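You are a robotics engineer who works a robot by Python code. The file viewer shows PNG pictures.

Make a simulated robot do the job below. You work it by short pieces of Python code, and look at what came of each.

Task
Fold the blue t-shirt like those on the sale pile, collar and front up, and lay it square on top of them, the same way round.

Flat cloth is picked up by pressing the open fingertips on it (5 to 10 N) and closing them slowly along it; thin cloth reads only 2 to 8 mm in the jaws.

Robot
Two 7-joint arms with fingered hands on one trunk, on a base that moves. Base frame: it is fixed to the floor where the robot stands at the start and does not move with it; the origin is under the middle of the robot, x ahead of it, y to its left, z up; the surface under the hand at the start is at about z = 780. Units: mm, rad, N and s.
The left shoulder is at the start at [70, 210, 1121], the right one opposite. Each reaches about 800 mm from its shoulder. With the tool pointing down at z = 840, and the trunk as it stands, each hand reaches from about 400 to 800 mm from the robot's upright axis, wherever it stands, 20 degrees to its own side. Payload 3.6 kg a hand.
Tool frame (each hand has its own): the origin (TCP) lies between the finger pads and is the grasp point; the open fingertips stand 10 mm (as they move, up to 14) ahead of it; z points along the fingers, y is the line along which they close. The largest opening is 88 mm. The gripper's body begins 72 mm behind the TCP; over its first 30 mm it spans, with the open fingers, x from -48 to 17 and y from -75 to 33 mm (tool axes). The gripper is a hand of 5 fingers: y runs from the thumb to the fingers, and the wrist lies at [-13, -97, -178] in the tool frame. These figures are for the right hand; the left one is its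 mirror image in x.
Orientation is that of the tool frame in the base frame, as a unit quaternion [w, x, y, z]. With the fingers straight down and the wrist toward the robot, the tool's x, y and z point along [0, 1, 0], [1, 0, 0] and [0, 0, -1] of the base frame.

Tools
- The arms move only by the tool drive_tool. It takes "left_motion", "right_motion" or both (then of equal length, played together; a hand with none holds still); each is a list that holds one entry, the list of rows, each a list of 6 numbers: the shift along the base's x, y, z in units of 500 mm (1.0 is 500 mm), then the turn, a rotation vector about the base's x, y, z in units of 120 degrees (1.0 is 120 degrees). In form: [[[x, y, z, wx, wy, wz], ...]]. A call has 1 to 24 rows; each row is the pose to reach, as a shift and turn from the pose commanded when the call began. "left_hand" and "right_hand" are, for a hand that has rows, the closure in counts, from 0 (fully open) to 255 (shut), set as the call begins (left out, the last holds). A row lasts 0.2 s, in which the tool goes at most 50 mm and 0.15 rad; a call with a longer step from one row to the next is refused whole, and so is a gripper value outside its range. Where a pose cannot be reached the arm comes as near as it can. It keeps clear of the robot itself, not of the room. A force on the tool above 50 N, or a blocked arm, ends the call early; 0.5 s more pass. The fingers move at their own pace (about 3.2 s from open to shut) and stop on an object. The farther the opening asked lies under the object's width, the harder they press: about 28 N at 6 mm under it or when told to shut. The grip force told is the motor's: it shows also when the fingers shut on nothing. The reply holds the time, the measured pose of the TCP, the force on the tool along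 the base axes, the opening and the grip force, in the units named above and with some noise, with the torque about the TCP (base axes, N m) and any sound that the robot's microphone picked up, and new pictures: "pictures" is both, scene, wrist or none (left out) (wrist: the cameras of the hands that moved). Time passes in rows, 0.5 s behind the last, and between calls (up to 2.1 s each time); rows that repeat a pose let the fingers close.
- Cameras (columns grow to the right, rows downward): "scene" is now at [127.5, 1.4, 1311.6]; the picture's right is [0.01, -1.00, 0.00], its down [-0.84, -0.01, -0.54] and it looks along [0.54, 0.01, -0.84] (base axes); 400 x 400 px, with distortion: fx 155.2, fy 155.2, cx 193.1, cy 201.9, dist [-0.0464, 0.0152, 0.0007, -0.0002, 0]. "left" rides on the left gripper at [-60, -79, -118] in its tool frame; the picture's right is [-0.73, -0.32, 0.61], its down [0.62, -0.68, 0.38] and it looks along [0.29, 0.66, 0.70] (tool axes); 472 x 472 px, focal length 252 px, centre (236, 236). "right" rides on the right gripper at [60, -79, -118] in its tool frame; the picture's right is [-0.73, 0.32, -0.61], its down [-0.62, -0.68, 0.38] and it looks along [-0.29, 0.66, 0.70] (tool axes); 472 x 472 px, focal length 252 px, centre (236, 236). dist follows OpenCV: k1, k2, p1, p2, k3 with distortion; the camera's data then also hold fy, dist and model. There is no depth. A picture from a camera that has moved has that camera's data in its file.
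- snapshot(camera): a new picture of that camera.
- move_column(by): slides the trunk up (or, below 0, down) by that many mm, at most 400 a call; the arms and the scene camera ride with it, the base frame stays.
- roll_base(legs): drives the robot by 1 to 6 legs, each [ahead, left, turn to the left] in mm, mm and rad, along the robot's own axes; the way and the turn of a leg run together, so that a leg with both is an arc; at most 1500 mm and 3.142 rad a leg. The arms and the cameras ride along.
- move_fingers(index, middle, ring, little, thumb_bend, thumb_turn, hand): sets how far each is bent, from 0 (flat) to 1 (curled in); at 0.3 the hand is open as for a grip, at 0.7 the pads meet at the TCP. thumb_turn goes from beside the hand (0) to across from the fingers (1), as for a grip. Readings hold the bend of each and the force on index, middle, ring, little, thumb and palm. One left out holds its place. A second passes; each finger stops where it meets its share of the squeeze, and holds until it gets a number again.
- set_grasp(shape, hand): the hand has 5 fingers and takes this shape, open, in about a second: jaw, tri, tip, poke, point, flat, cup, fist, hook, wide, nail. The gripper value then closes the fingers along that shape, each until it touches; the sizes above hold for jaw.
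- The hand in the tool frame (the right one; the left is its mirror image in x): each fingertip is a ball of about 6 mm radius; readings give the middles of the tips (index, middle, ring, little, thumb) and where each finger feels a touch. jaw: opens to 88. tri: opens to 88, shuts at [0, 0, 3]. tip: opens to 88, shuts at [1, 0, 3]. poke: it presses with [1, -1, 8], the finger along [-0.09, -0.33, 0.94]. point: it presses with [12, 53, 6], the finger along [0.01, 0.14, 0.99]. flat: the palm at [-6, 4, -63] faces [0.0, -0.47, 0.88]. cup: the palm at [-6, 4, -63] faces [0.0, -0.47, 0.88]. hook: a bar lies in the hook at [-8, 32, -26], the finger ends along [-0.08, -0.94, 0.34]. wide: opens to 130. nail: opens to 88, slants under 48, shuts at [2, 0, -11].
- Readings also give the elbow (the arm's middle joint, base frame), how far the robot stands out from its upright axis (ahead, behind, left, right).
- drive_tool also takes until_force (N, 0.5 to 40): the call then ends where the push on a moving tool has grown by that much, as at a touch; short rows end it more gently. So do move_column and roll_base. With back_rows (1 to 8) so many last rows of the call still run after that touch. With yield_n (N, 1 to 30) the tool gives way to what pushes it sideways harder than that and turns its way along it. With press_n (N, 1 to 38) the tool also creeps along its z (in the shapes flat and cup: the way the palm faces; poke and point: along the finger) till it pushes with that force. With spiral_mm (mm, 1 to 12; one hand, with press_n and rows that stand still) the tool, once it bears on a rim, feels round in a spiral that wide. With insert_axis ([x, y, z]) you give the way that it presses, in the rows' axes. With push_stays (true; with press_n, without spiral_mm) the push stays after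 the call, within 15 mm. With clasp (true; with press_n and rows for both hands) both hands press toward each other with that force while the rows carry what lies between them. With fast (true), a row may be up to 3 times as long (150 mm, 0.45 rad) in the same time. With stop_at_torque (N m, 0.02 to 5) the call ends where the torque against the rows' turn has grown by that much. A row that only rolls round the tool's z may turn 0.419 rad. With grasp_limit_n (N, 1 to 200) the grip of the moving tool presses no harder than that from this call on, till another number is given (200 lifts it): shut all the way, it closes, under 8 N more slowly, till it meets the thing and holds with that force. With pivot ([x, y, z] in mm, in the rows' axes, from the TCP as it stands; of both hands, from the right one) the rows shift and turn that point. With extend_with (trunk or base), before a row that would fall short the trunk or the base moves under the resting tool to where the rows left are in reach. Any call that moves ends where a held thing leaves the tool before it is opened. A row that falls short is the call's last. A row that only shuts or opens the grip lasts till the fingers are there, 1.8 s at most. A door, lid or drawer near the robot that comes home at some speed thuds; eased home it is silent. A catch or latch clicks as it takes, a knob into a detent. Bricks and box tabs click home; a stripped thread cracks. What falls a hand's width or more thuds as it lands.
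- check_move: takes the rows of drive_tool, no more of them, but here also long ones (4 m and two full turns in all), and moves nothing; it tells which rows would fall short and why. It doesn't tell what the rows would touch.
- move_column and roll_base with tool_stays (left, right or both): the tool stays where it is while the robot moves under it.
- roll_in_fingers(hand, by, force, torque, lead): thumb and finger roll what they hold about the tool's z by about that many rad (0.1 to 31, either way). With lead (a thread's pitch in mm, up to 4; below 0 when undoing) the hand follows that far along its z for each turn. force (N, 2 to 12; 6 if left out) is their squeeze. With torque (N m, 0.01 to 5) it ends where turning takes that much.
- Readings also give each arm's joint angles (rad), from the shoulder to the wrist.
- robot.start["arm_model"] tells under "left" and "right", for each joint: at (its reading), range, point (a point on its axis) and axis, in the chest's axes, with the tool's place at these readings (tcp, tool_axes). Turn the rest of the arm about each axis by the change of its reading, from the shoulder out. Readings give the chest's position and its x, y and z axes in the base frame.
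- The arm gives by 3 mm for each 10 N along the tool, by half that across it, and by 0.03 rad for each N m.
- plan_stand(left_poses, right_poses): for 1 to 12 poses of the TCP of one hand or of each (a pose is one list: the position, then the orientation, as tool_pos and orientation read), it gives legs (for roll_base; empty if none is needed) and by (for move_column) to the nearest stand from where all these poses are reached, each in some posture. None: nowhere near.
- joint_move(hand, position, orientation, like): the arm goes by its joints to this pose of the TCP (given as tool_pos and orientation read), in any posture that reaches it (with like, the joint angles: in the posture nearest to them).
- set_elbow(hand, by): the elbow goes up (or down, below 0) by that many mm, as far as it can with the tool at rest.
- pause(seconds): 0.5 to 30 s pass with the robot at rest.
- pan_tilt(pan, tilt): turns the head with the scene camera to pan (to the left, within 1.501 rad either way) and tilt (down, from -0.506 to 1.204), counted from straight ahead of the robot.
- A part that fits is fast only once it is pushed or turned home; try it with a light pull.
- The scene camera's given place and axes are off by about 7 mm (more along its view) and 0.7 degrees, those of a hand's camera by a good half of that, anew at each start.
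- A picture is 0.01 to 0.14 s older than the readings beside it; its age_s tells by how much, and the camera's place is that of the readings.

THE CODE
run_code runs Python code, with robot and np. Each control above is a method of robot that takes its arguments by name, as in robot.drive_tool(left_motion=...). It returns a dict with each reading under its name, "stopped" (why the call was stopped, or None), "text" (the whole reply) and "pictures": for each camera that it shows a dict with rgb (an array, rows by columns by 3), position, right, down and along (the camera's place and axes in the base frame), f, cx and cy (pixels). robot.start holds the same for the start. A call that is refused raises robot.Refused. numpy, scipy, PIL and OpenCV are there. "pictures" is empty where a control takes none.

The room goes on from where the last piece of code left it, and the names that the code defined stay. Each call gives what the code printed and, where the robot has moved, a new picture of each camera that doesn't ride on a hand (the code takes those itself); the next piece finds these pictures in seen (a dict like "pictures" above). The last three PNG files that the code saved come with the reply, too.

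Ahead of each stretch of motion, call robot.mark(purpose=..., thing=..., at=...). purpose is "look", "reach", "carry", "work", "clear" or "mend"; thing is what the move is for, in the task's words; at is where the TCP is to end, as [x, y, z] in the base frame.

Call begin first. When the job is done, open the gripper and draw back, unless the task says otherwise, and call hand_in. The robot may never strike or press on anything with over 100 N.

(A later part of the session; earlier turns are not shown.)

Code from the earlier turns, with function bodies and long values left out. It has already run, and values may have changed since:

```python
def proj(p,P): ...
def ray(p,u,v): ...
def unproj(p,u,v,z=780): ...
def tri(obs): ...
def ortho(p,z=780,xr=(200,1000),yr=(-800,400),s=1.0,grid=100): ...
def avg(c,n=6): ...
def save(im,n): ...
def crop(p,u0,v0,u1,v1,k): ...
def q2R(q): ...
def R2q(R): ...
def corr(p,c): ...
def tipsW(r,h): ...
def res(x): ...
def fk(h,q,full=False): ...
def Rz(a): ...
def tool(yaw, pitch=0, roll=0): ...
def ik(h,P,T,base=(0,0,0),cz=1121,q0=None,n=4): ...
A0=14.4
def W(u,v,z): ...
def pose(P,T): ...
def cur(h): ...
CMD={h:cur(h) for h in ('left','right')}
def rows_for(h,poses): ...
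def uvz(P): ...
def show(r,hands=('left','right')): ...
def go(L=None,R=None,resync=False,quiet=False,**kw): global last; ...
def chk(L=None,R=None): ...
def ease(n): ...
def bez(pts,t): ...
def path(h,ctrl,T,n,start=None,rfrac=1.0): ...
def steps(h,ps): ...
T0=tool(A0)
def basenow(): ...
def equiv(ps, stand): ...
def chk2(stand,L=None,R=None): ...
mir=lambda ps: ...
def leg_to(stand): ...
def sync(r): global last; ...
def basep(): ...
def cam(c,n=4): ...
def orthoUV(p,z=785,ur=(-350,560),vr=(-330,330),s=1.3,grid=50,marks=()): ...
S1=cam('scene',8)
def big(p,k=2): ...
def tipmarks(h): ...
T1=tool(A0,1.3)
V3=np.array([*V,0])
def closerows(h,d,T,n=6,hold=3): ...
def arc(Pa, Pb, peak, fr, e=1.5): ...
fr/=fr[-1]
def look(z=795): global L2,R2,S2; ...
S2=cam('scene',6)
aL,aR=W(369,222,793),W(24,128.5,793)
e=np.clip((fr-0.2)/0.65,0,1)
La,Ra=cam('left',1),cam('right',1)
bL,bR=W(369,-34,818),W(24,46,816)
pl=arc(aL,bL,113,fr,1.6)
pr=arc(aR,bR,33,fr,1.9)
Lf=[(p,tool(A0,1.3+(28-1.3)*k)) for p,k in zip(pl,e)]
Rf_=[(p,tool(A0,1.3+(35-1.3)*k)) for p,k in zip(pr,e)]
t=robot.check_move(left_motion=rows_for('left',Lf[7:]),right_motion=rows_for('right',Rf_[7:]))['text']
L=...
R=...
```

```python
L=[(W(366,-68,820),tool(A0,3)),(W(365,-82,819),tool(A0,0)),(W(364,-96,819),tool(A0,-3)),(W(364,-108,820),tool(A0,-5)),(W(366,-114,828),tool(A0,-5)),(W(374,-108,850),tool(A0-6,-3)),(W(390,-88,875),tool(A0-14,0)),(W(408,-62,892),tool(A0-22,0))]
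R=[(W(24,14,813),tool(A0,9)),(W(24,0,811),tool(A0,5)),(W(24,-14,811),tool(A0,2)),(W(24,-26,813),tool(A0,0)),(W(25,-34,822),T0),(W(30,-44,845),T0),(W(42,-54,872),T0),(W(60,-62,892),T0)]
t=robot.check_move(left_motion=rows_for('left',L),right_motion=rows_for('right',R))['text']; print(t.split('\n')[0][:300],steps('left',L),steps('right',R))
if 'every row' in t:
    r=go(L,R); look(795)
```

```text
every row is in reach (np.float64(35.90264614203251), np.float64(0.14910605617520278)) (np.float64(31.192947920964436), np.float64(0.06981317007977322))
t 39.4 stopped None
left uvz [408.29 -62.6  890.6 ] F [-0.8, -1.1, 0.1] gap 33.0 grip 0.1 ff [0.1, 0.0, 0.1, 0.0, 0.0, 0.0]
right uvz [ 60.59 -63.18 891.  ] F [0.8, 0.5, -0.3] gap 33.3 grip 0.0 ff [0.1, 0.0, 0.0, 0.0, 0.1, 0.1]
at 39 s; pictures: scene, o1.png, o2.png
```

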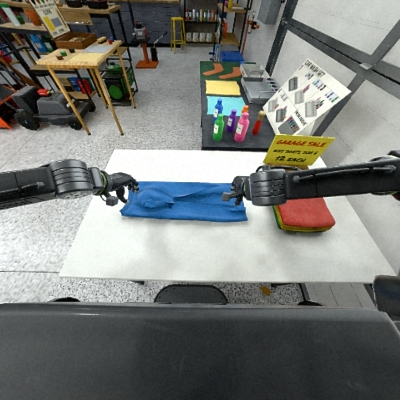

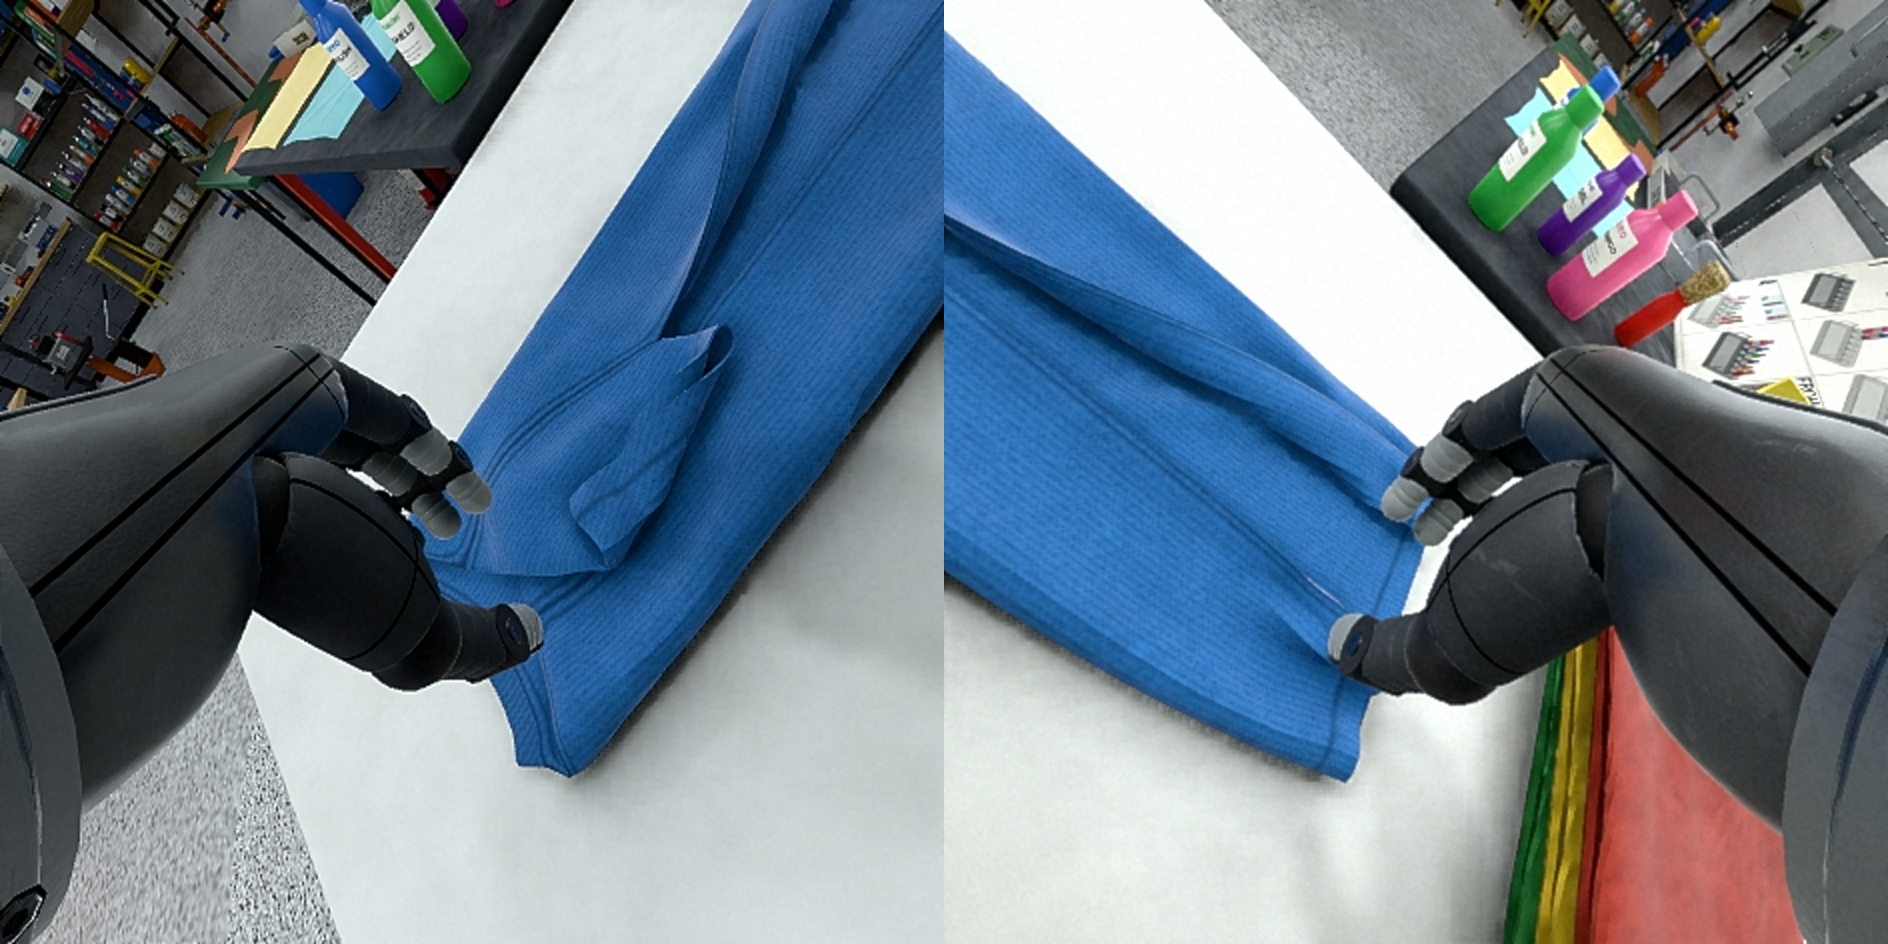

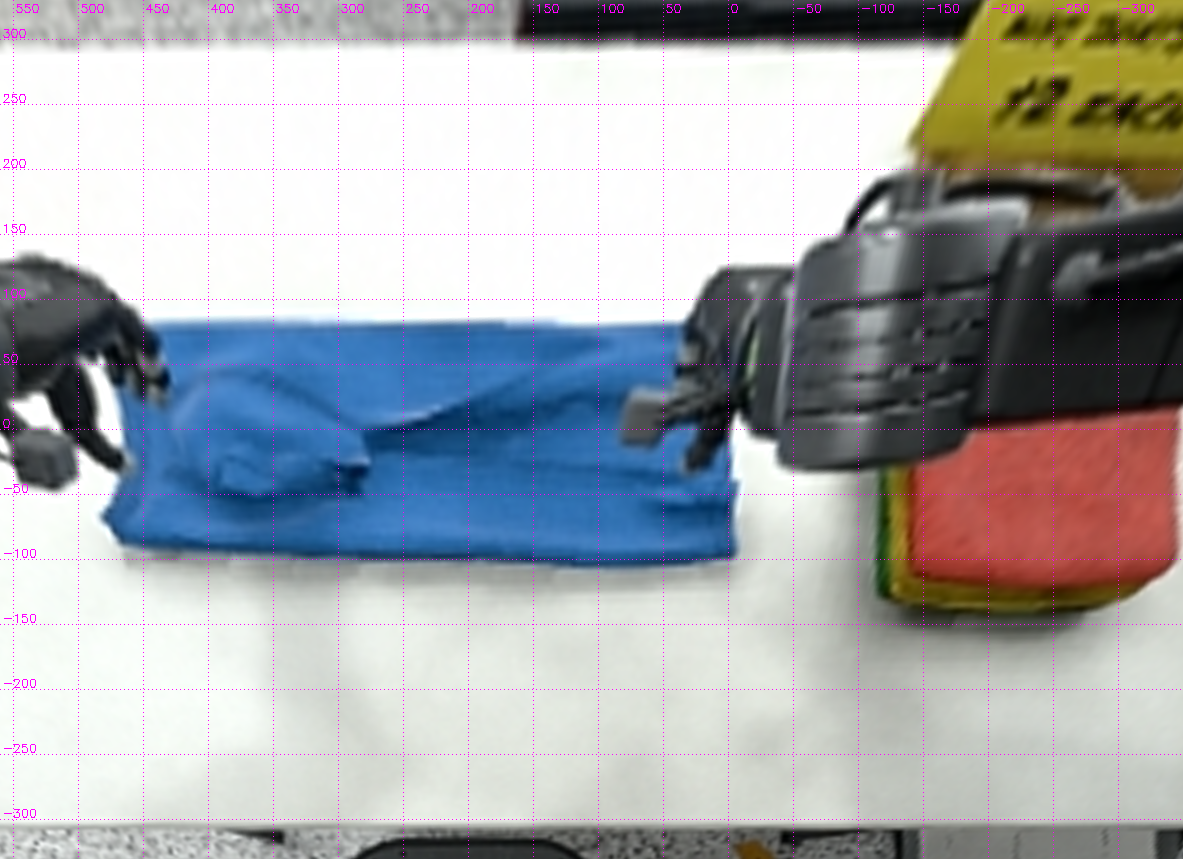

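```python
L3,R3,S3=cam('left',4),cam('right',4),cam('scene',12)
def enh(im):
    f=im.astype(float); b=f[...,2]; return np.clip((f-[0,40,80])*[2,2.0,2.0],0,255).astype(np.uint8)
save(np.vstack([enh(orthoUV(L3,z=802,ur=(-30,500),vr=(-120,110),s=2.6,grid=50)),enh(orthoUV(R3,z=802,ur=(-30,500),vr=(-120,110),s=2.6,grid=50))]),'o1.png')
save(enh(orthoUV(S3,z=802,ur=(-30,500),vr=(-120,110),s=2.6,grid=50)),'o2.png')
save(enh(crop(R3,0,80,280,400,4)),'o3.png')
```

```text
at 39 s; pictures: o1.png, o2.png, o3.png
```

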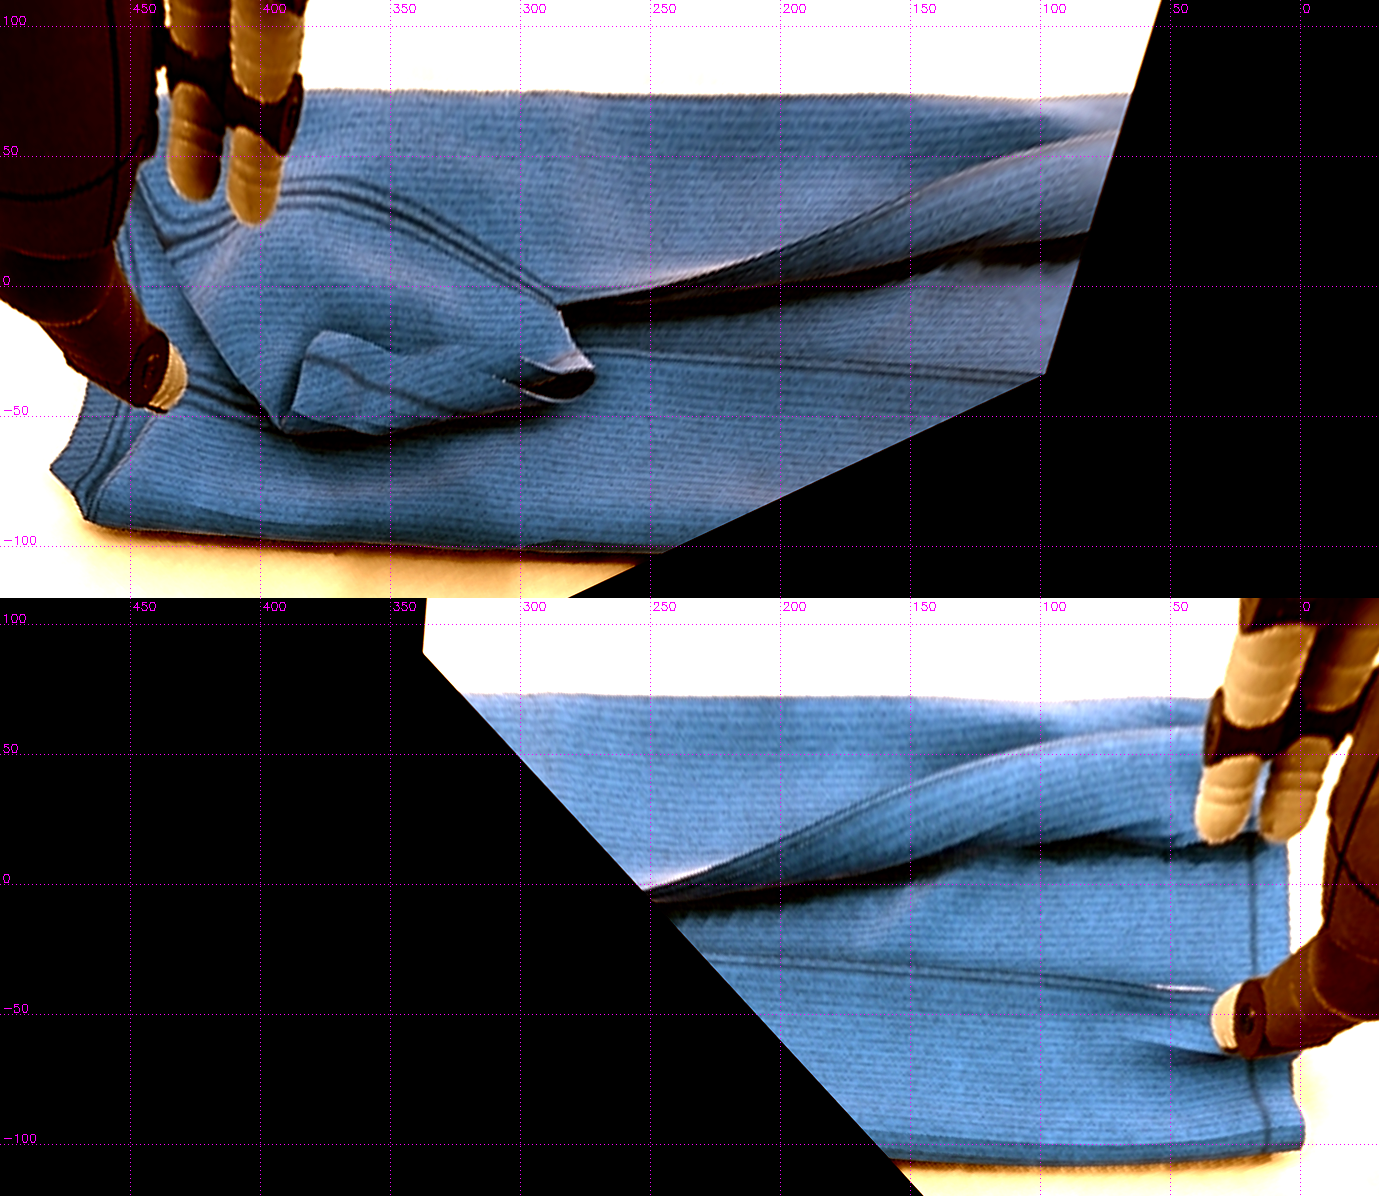

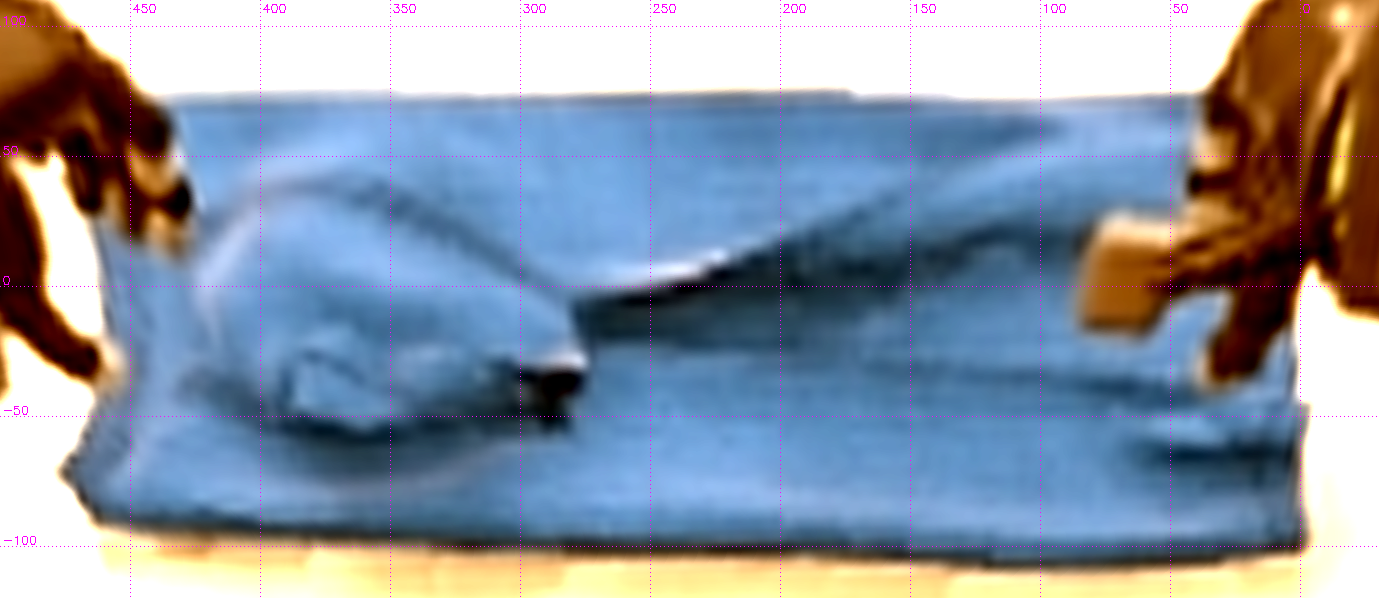

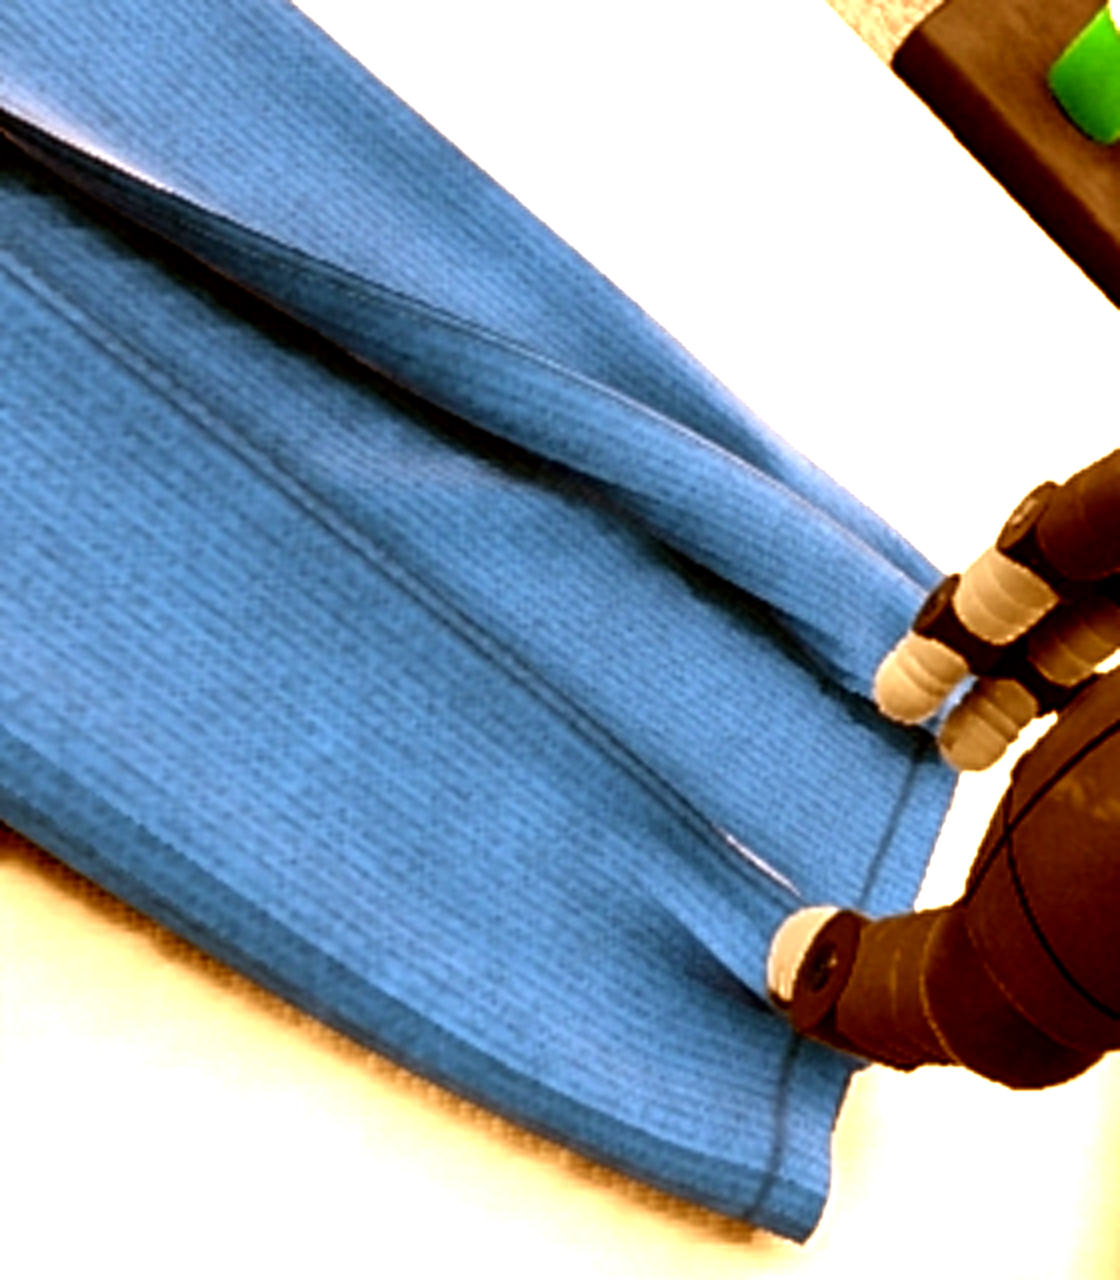

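```python
robot.mark(purpose='mend',thing='blue t-shirt: smooth out the doubled-back edge and sleeve tip',at=[float(a) for a in W(5,-22,812)])
Tm=tool(A0,-15); TmL=tool(A0-8,-15)
R=path('right',[W(190,-20,885),W(245,4,870),W(238,3,815)],Tm,8)
R+=[(W(u,v,z),Tm) for u,v,z in ((224,1,812.5),(204,-2,812.5),(182,-4,812),(158,-6,812),(134,-7,812),(110,-8,812),(86,-9,811.5),(62,-11,811.5),(40,-14,811.5),(20,-18,811.5),(4,-23,812),(-2,-30,822),(8,-38,845),(30,-46,870))]
P0,TT=CMD['left']
L=[(P0,TT)]*7+path('left',[W(385,-25,870),W(368,-18,822)],TmL,7)
L+=[(W(u,v,z),TmL) for u,v,z in ((368,-26,817),(368,-40,816.5),(368,-55,816.5),(368,-70,816.5),(368,-84,817.5),(369,-94,826),(376,-92,848))]+[(W(392,-76,872),tool(A0-13,-10))]
print(len(L),len(R))
t=robot.check_move(left_motion=rows_for('left',L),right_motion=rows_for('right',R))['text']; print(t.split('\n')[0][:300],steps('left',L),steps('right',R))
def look2(z=800,ur=(-30,500),vr=(-120,110)):
    global L3,R3,S3
    L3,R3,S3=cam('left',3),cam('right',3),cam('scene',10)
    save(np.hstack([big(L3),big(R3)]),'o1.png')
    save(np.vstack([enh(orthoUV(p,z=z,ur=ur,vr=vr,s=2.2,grid=50)) for p in (S3,L3,R3)]),'o2.png')
if 'every row' in t:
    r=go(L,R); look2()
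```

```text
22 22
every row is in reach (np.float64(32.98484500494128), np.float64(0.12339382828042361)) (np.float64(35.05146767452585), np.float64(0.040394827414321884))
t 44.4 stopped None
left uvz [392.26 -76.94 870.6 ] F [0.2, -0.4, 0.0] gap 33.0 grip 0.1 ff [0.0, 0.0, 0.1, 0.1, 0.0, 0.0]
right uvz [ 30.  -47.4 868.9] F [0.9, 0.3, 0.3] gap 33.3 grip 0.1 ff [0.0, 0.1, 0.0, 0.1, 0.0, 0.1]
at 44 s; pictures: scene, o1.png, o2.png
```

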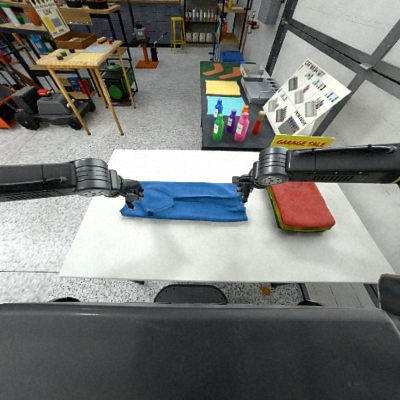

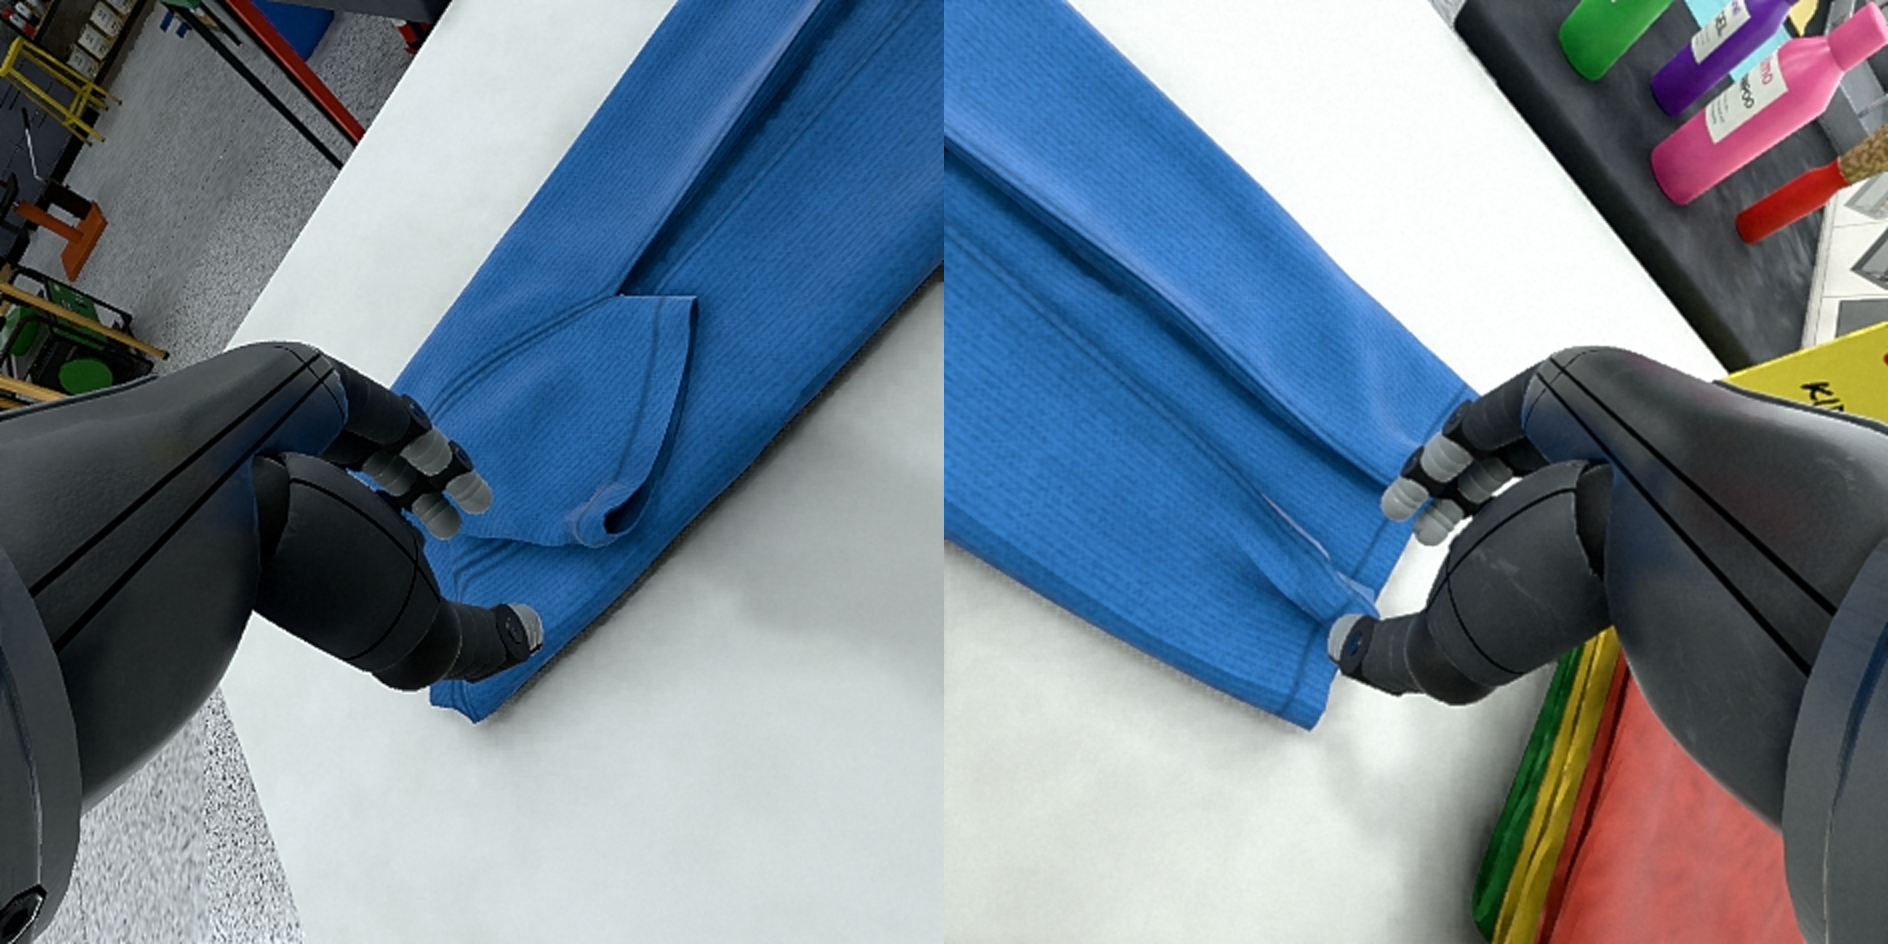

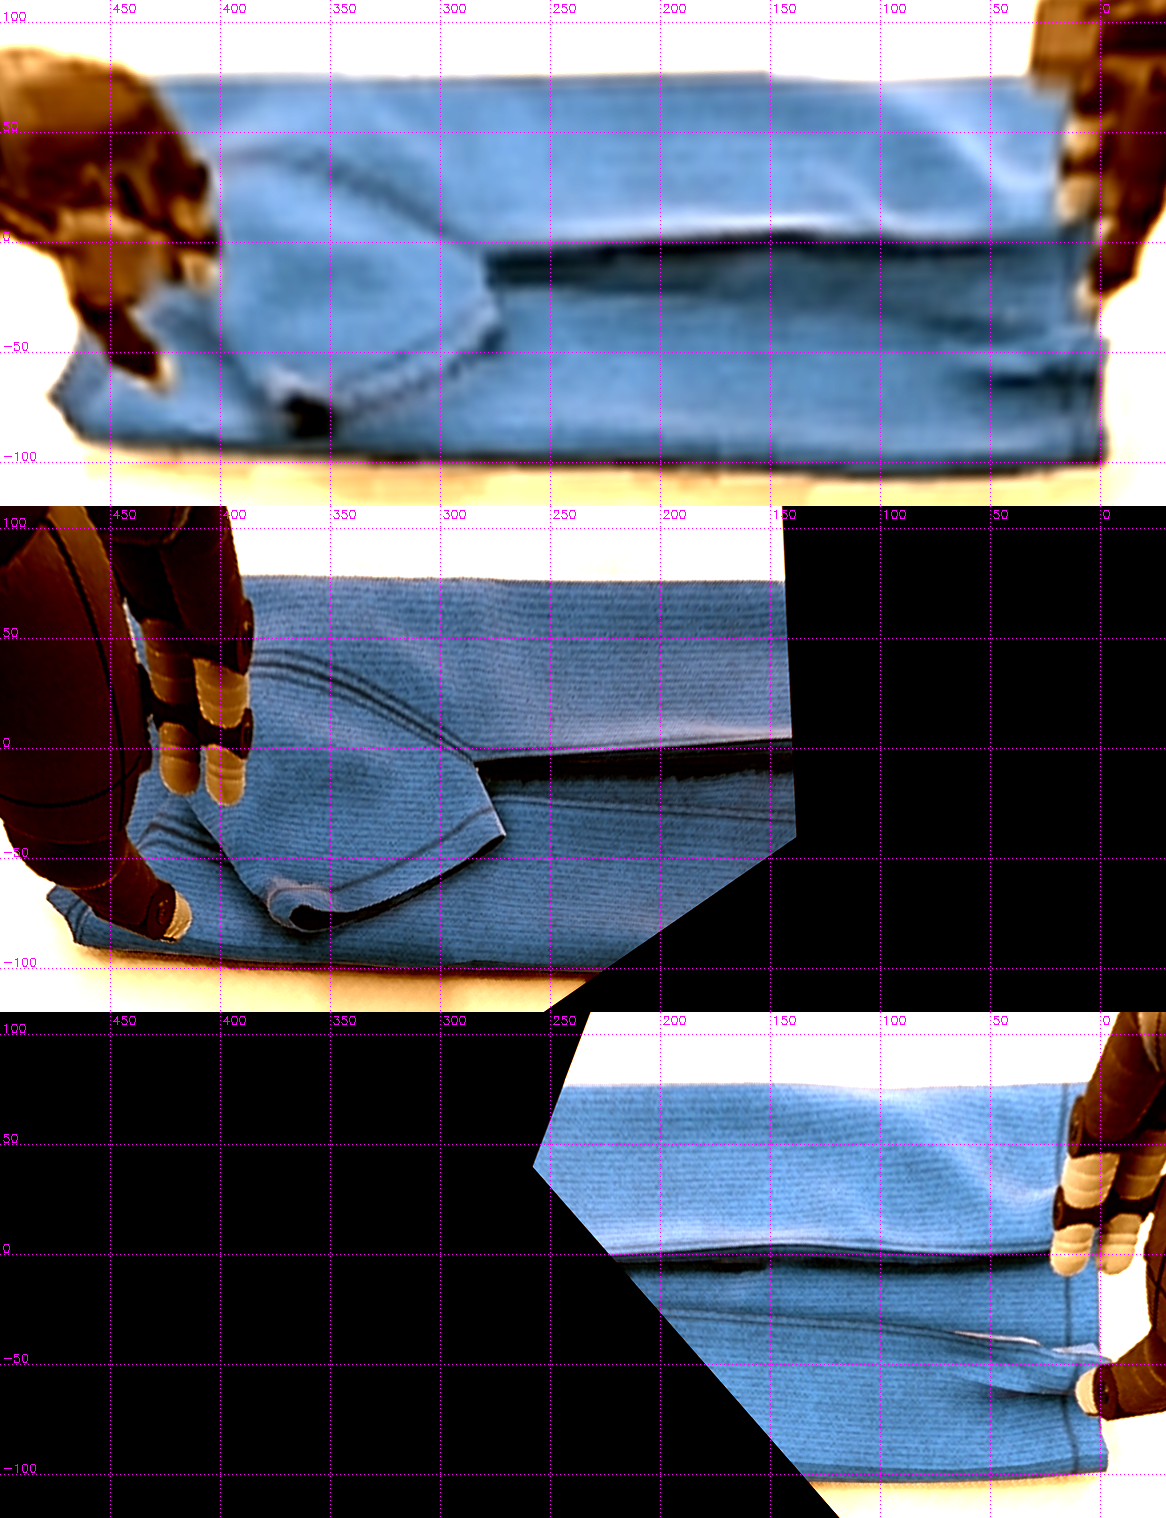

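```python
def halfpath(yL,yR,pL,pR,us=440,ue=40,vL=56,vR=-70):
    f=np.array([.15,.3,.5,.7,.85,1]); k=np.clip((f-0.15)/0.7,0,1)
    aL,aR,bL,bR=W(us,vL,793),W(us,vR,793),W(ue,vL,822),W(ue,vR,822)
    L=[(W(us,vL,850),tool(A0+yL)),(aL,tool(A0+yL))]+[(p,tool(A0+yL,pL*q)) for p,q in zip(arc(aL,bL,185,f,1.6),k)]
    R=[(W(us,vR,850),tool(A0+yR)),(aR,tool(A0+yR))]+[(p,tool(A0+yR,pR*q)) for p,q in zip(arc(aR,bR,185,f,1.6),k)]
    return L,R
b=uvz(basenow()[0]); here=(b[0],b[1],basenow()[1]); print(here)
for stand in (here,(260,-490,A0),(260,-540,A0)):
  for cfg in ((-90,90,0,0),(-90,90,-40,35),(-90,0,0,0)):
    print(cfg,end=' '); chk2(stand,*halfpath(*cfg))
```

```text
(np.float64(202.07789127716865), np.float64(-489.89017527210217), np.float64(14.610423775835992))
(-90, 90, 0, 0) (np.float64(202.07789127716865), np.float64(-489.89017527210217), np.float64(14.610423775835992)) ['every row is in reach']
(-90, 90, -40, 35) (np.float64(202.07789127716865), np.float64(-489.89017527210217), np.float64(14.610423775835992)) ['left hand would fall short: row 7, 8 (row 7: joint 2, 6 at its end (1 is at the shoulder); short by 43.0 mm and 0.07 rad; no clear posture reaches the last pose from here; it does with the base 71.0 mm ahead and -71.0 to the left; it does with the tool turned by [-0.279, -0.367, -0.244] rad about the base axes; with extend_with the robot looks for a place from which the rows are in reach)']
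(-90, 0, 0, 0) (np.float64(202.07789127716865), np.float64(-489.89017527210217), np.float64(14.610423775835992)) ['right hand would fall short: row 1, 2 (row 1: joint 2, 6 at its end (1 is at the shoulder); short by 9.0 mm and 0.0 rad; another posture of the arm reaches the last pose; with extend_with the robot looks for a place from which the rows are in reach)']
(-90, 90, 0, 0) (260, -490, 14.4) ['left hand would fall short: row 8 (row 8: joint 2 at its end (1 is at the shoulder); short by 7.0 mm and 0.0 rad; the last pose is in reach with the trunk moved by -50.0 mm; with extend_with the robot looks for a place from which the rows are in reach)']
(-90, 90, -40, 35) (260, -490, 14.4) ['left hand would fall short: row 7, 8 (row 7: joint 2, 6 at its end (1 is at the shoulder); short by 98.0 mm and 0.157 rad; no clear posture reaches the last pose from here; it does with the base 141.0 mm ahead and -141.0 to the left and the trunk moved by -150.0; with extend_with the robot looks for a place from which the rows are in reach)']
(-90, 0, 0, 0) (260, -490, 14.4) ['left hand would fall short: row 8 (row 8: joint 2 at its end (1 is at the shoulder); short by 7.0 mm and 0.0 rad; the last pose is in reach with the trunk moved by -50.0 mm; with extend_with the robot looks for a place from which the rows are in reach)']
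(-90, 90, 0, 0) (260, -540, 14.4) ['left hand would fall short: row 7, 8 (row 7: joint 2 at its end (1 is at the shoulder); short by 52.0 mm and 0.0 rad; no clear posture reaches the last pose from here; it does with the base 71.0 mm ahead and -71.0 to the left; with extend_with the robot looks for a place from which the rows are in reach)']
(-90, 90, -40, 35) (260, -540, 14.4) ['left hand would fall short: row 6, 7, 8 (row 6: joint 3, 5, 6 at its end (1 is at the shoulder); short by 61.0 mm and 0.122 rad; no clear posture reaches the last pose from here; it does with the base 141.0 mm ahead and -141.0 to the left; with extend_with the robot looks for a place from which the rows are in reach)']
(-90, 0, 0, 0) (260, -540, 14.4) ['left hand would fall short: row 7, 8 (row 7: the arm is stretched; short by 49.0 mm and 0.0 rad; no clear posture reaches the last pose from here; it does with the base 71.0 mm ahead and -71.0 to the left; with extend_with the robot looks for a place from which the rows are in reach)']
at 44 s; pictures: scene
```

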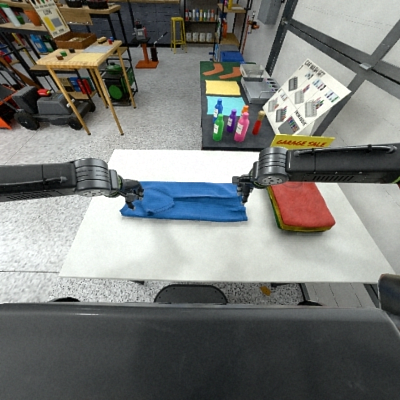

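```python
for uv in ((290,240),(297,268),(304,298)): print('wall foot',uvz(unproj(S1,*uv,0)))
save(np.hstack([crop(S1,245,100,345,215,7),crop(S2,245,125,345,240,7)]),'o1.png')
def carrypath(yL,yR,dv=0):
    cL,cR=np.array([30,56.]),np.array([30,-72.]); c=(cL+cR)/2; e=np.array([-195,57.])
    def at(m,a,z):
        M=np.array([[np.cos(a),np.sin(a)],[-np.sin(a),np.cos(a)]])  # (u,v) is left-handed: CCW turn takes v to u
        return (W(*(m+M@(cL-c)),z),tool(A0+yL+np.degrees(a))),(W(*(m+M@(cR-c)),z),tool(A0+yR+np.degrees(a)))
    S=[at(c,0,860),at(c,0,793),at(c+[60,0],0,950),at(c+[60,0],0,1080),at(np.array([-60,-30.]),np.pi/4,1100),at(e-[0,140],np.pi/2,1100),at(e-[0,70],np.pi/2,980),at(e,np.pi/2,865)]
    return [s[0] for s in S],[s[1] for s in S]
L,R=carrypath(-90,0); print(uvz(L[-1][0]),uvz(R[-1][0]))
def chk3(stand,L,R):
    t=robot.check_move(left_motion=rows_for('left',equiv(L,stand)),right_motion=rows_for('right',equiv(R,stand)))['text']
    return [l.split('; ')[0].replace('hand would fall short','').replace('(1 is at the shoulder)','')+'; '+l.split('; ')[1] if 'short' in l else l for l in t.split('\n') if 'fingertips' not in l]
for stand in ((60,-490,A0),(0,-490,A0),(100,-490,A0-20),(60,-490,A0-20),(150,-490,A0-35)):
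    for y in ((-90,0),(-120,-60),(-105,-30),(-135,-45)):
        print(stand,y,chk3(stand,*carrypath(*y)))
```

```text
wall foot [-666.7  -42.3    0. ]
wall foot [-651.63 -277.63    0.  ]
wall foot [-634.69 -487.35    0.  ]
[-131.   57.  865.] [-259.   57.  865.]
(60, -490, 14.4) (-90, 0) ['right : row 6 (row 6: joint 3, 6 at its end ; short by 9.0 mm and 0.052 rad']
(60, -490, 14.4) (-120, -60) ['left : row 4 (row 4: joint 5, 6 at its end ; short by 34.0 mm and 0.017 rad']
(60, -490, 14.4) (-105, -30) ['every row is in reach']
(60, -490, 14.4) (-135, -45) ['left : row 2, 3, 4, 5 (row 2: joint 5, 6 at its end ; short by 29.0 mm and 0.0 rad']
(0, -490, 14.4) (-90, 0) ['every row is in reach']
(0, -490, 14.4) (-120, -60) ['left : row 4 (row 4: joint 5, 6 at its end ; short by 55.0 mm and 0.0 rad', "right : row 3, 4, 5 (row 3: the arm would meet the robot's body; short by 63.0 mm and 0.0 rad"]
(0, -490, 14.4) (-105, -30) ['every row is in reach']
(0, -490, 14.4) (-135, -45) ['left : row 3, 4, 5 (row 3: joint 5, 6 at its end ; short by 43.0 mm and 0.0 rad', "right : row 4 (row 4: the arm would meet the robot's body; short by 111.0 mm and 0.0 rad"]
(100, -490, -5.6) (-90, 0) ['right : row 6, 8 (row 6: joint 5, 6 at its end ; short by 10.0 mm and 0.052 rad']
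(100, -490, -5.6) (-120, -60) ["right : row 3, 4 (row 3: the arm would meet the robot's body; short by 76.0 mm and 0.0 rad"]
(100, -490, -5.6) (-105, -30) ['every row is in reach']
(100, -490, -5.6) (-135, -45) ['left : row 4 (row 4: joint 5, 6 at its end ; short by 29.0 mm and 0.0 rad']
(60, -490, -5.6) (-90, 0) ['right : row 8 (row 8: joint 5, 6 at its end ; short by 12.0 mm and 0.0 rad']
(60, -490, -5.6) (-120, -60) ["right : row 1, 2, 3, 4, 5 (row 1: the arm would meet the robot's body; short by 4.0 mm and 0.017 rad"]
(60, -490, -5.6) (-105, -30) ['every row is in reach']
(60, -490, -5.6) (-135, -45) ['left : row 4 (row 4: joint 5, 6 at its end ; short by 40.0 mm and 0.0 rad', "right : row 3, 4 (row 3: the arm would meet the robot's body; short by 87.0 mm and 0.0 rad"]
(150, -490, -20.6) (-90, 0) ['right : row 6, 7, 8 (row 6: joint 5, 6 at its end ; short by 50.0 mm and 0.262 rad']
(150, -490, -20.6) (-120, -60) ['right : row 3, 4, 5 (row 3: joint 2, 6 at its end ; short by 137.0 mm and 0.0 rad']
(150, -490, -20.6) (-105, -30) ['right : row 8 (row 8: joint 6 at its end ; short by 87.0 mm and 0.0 rad']
(150, -490, -20.6) (-135, -45) ["right : row 3, 4, 8 (row 3: the arm would meet the robot's body; short by 25.0 mm and 0.0 rad"]
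at 44 s; pictures: scene, o1.png
```

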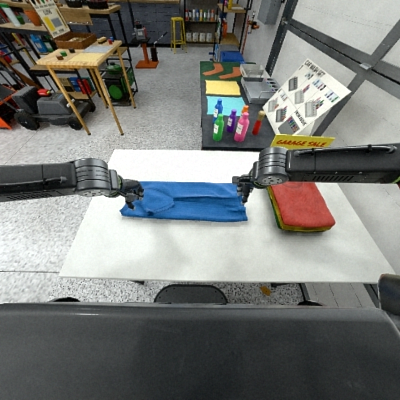

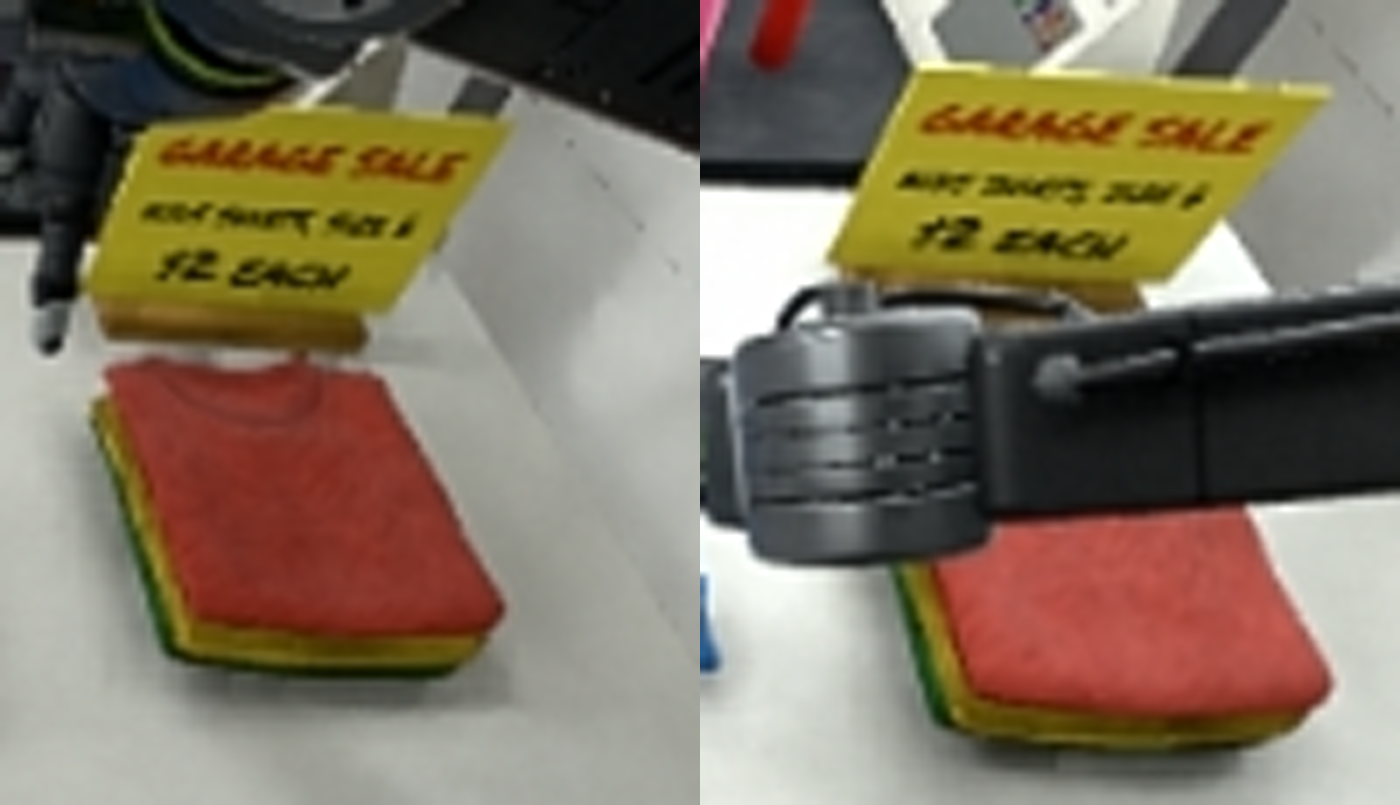

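```python
L,R=halfpath(-90,90,-55,35,us=432,ue=32,vL=62,vR=-76); print(chk3((60,-490,A0),L[3:],R[3:]))
TLh,TRh=tool(A0-90,1.3),tool(A0+90,1.3)
L=path('left',[W(420,20,895),W(444,62,870),W(444,62,838)],TLh,13); L+=[L[-1]]*2
R=path('right',[W(200,-80,910),W(440,-76,890),W(444,-76,838)],TRh,15)
t=robot.check_move(left_motion=rows_for('left',L),right_motion=rows_for('right',R))['text']; print(t.split('\n')[0][:300],steps('left',L),steps('right',R))
if 'every row' in t:
    robot.mark(purpose='reach',thing='blue t-shirt, both shoulder corners',at=[float(a) for a in W(444,62,793)])
    r=go(L,R,left_hand=172,right_hand=172)
    L3,R3=cam('left',3),cam('right',3)
    save(np.hstack([big(L3),big(R3)]),'o1.png')
    mk=tipmarks('left')+tipmarks('right')
    save(np.hstack([orthoUV(p,z=793,ur=(360,510),vr=(-120,110),s=4,grid=20,marks=mk) for p in (L3,R3)]),'o2.png')
```

```text
['left : row 5 (row 5: joint 2, 6 at its end ; short by 25.0 mm and 0.0 rad']
every row is in reach (np.float64(16.19787155008062), np.float64(0.13023723748724705)) (np.float64(36.03628114529959), np.float64(0.1324567420861052))
t 48.0 stopped None
left uvz [445.23  61.2  835.9 ] F [-0.1, -1.3, 1.1] gap 27.5 grip 0.1 ff [0.0, 0.0, 0.1, 0.1, 0.0, 0.0]
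right uvz [445.47 -77.51 836.7 ] F [1.4, -1.7, 2.4] gap 26.9 grip 0.1 ff [0.0, 0.1, 0.0, 0.0, 0.0, 0.1]
at 48 s; pictures: scene, o1.png, o2.png
```

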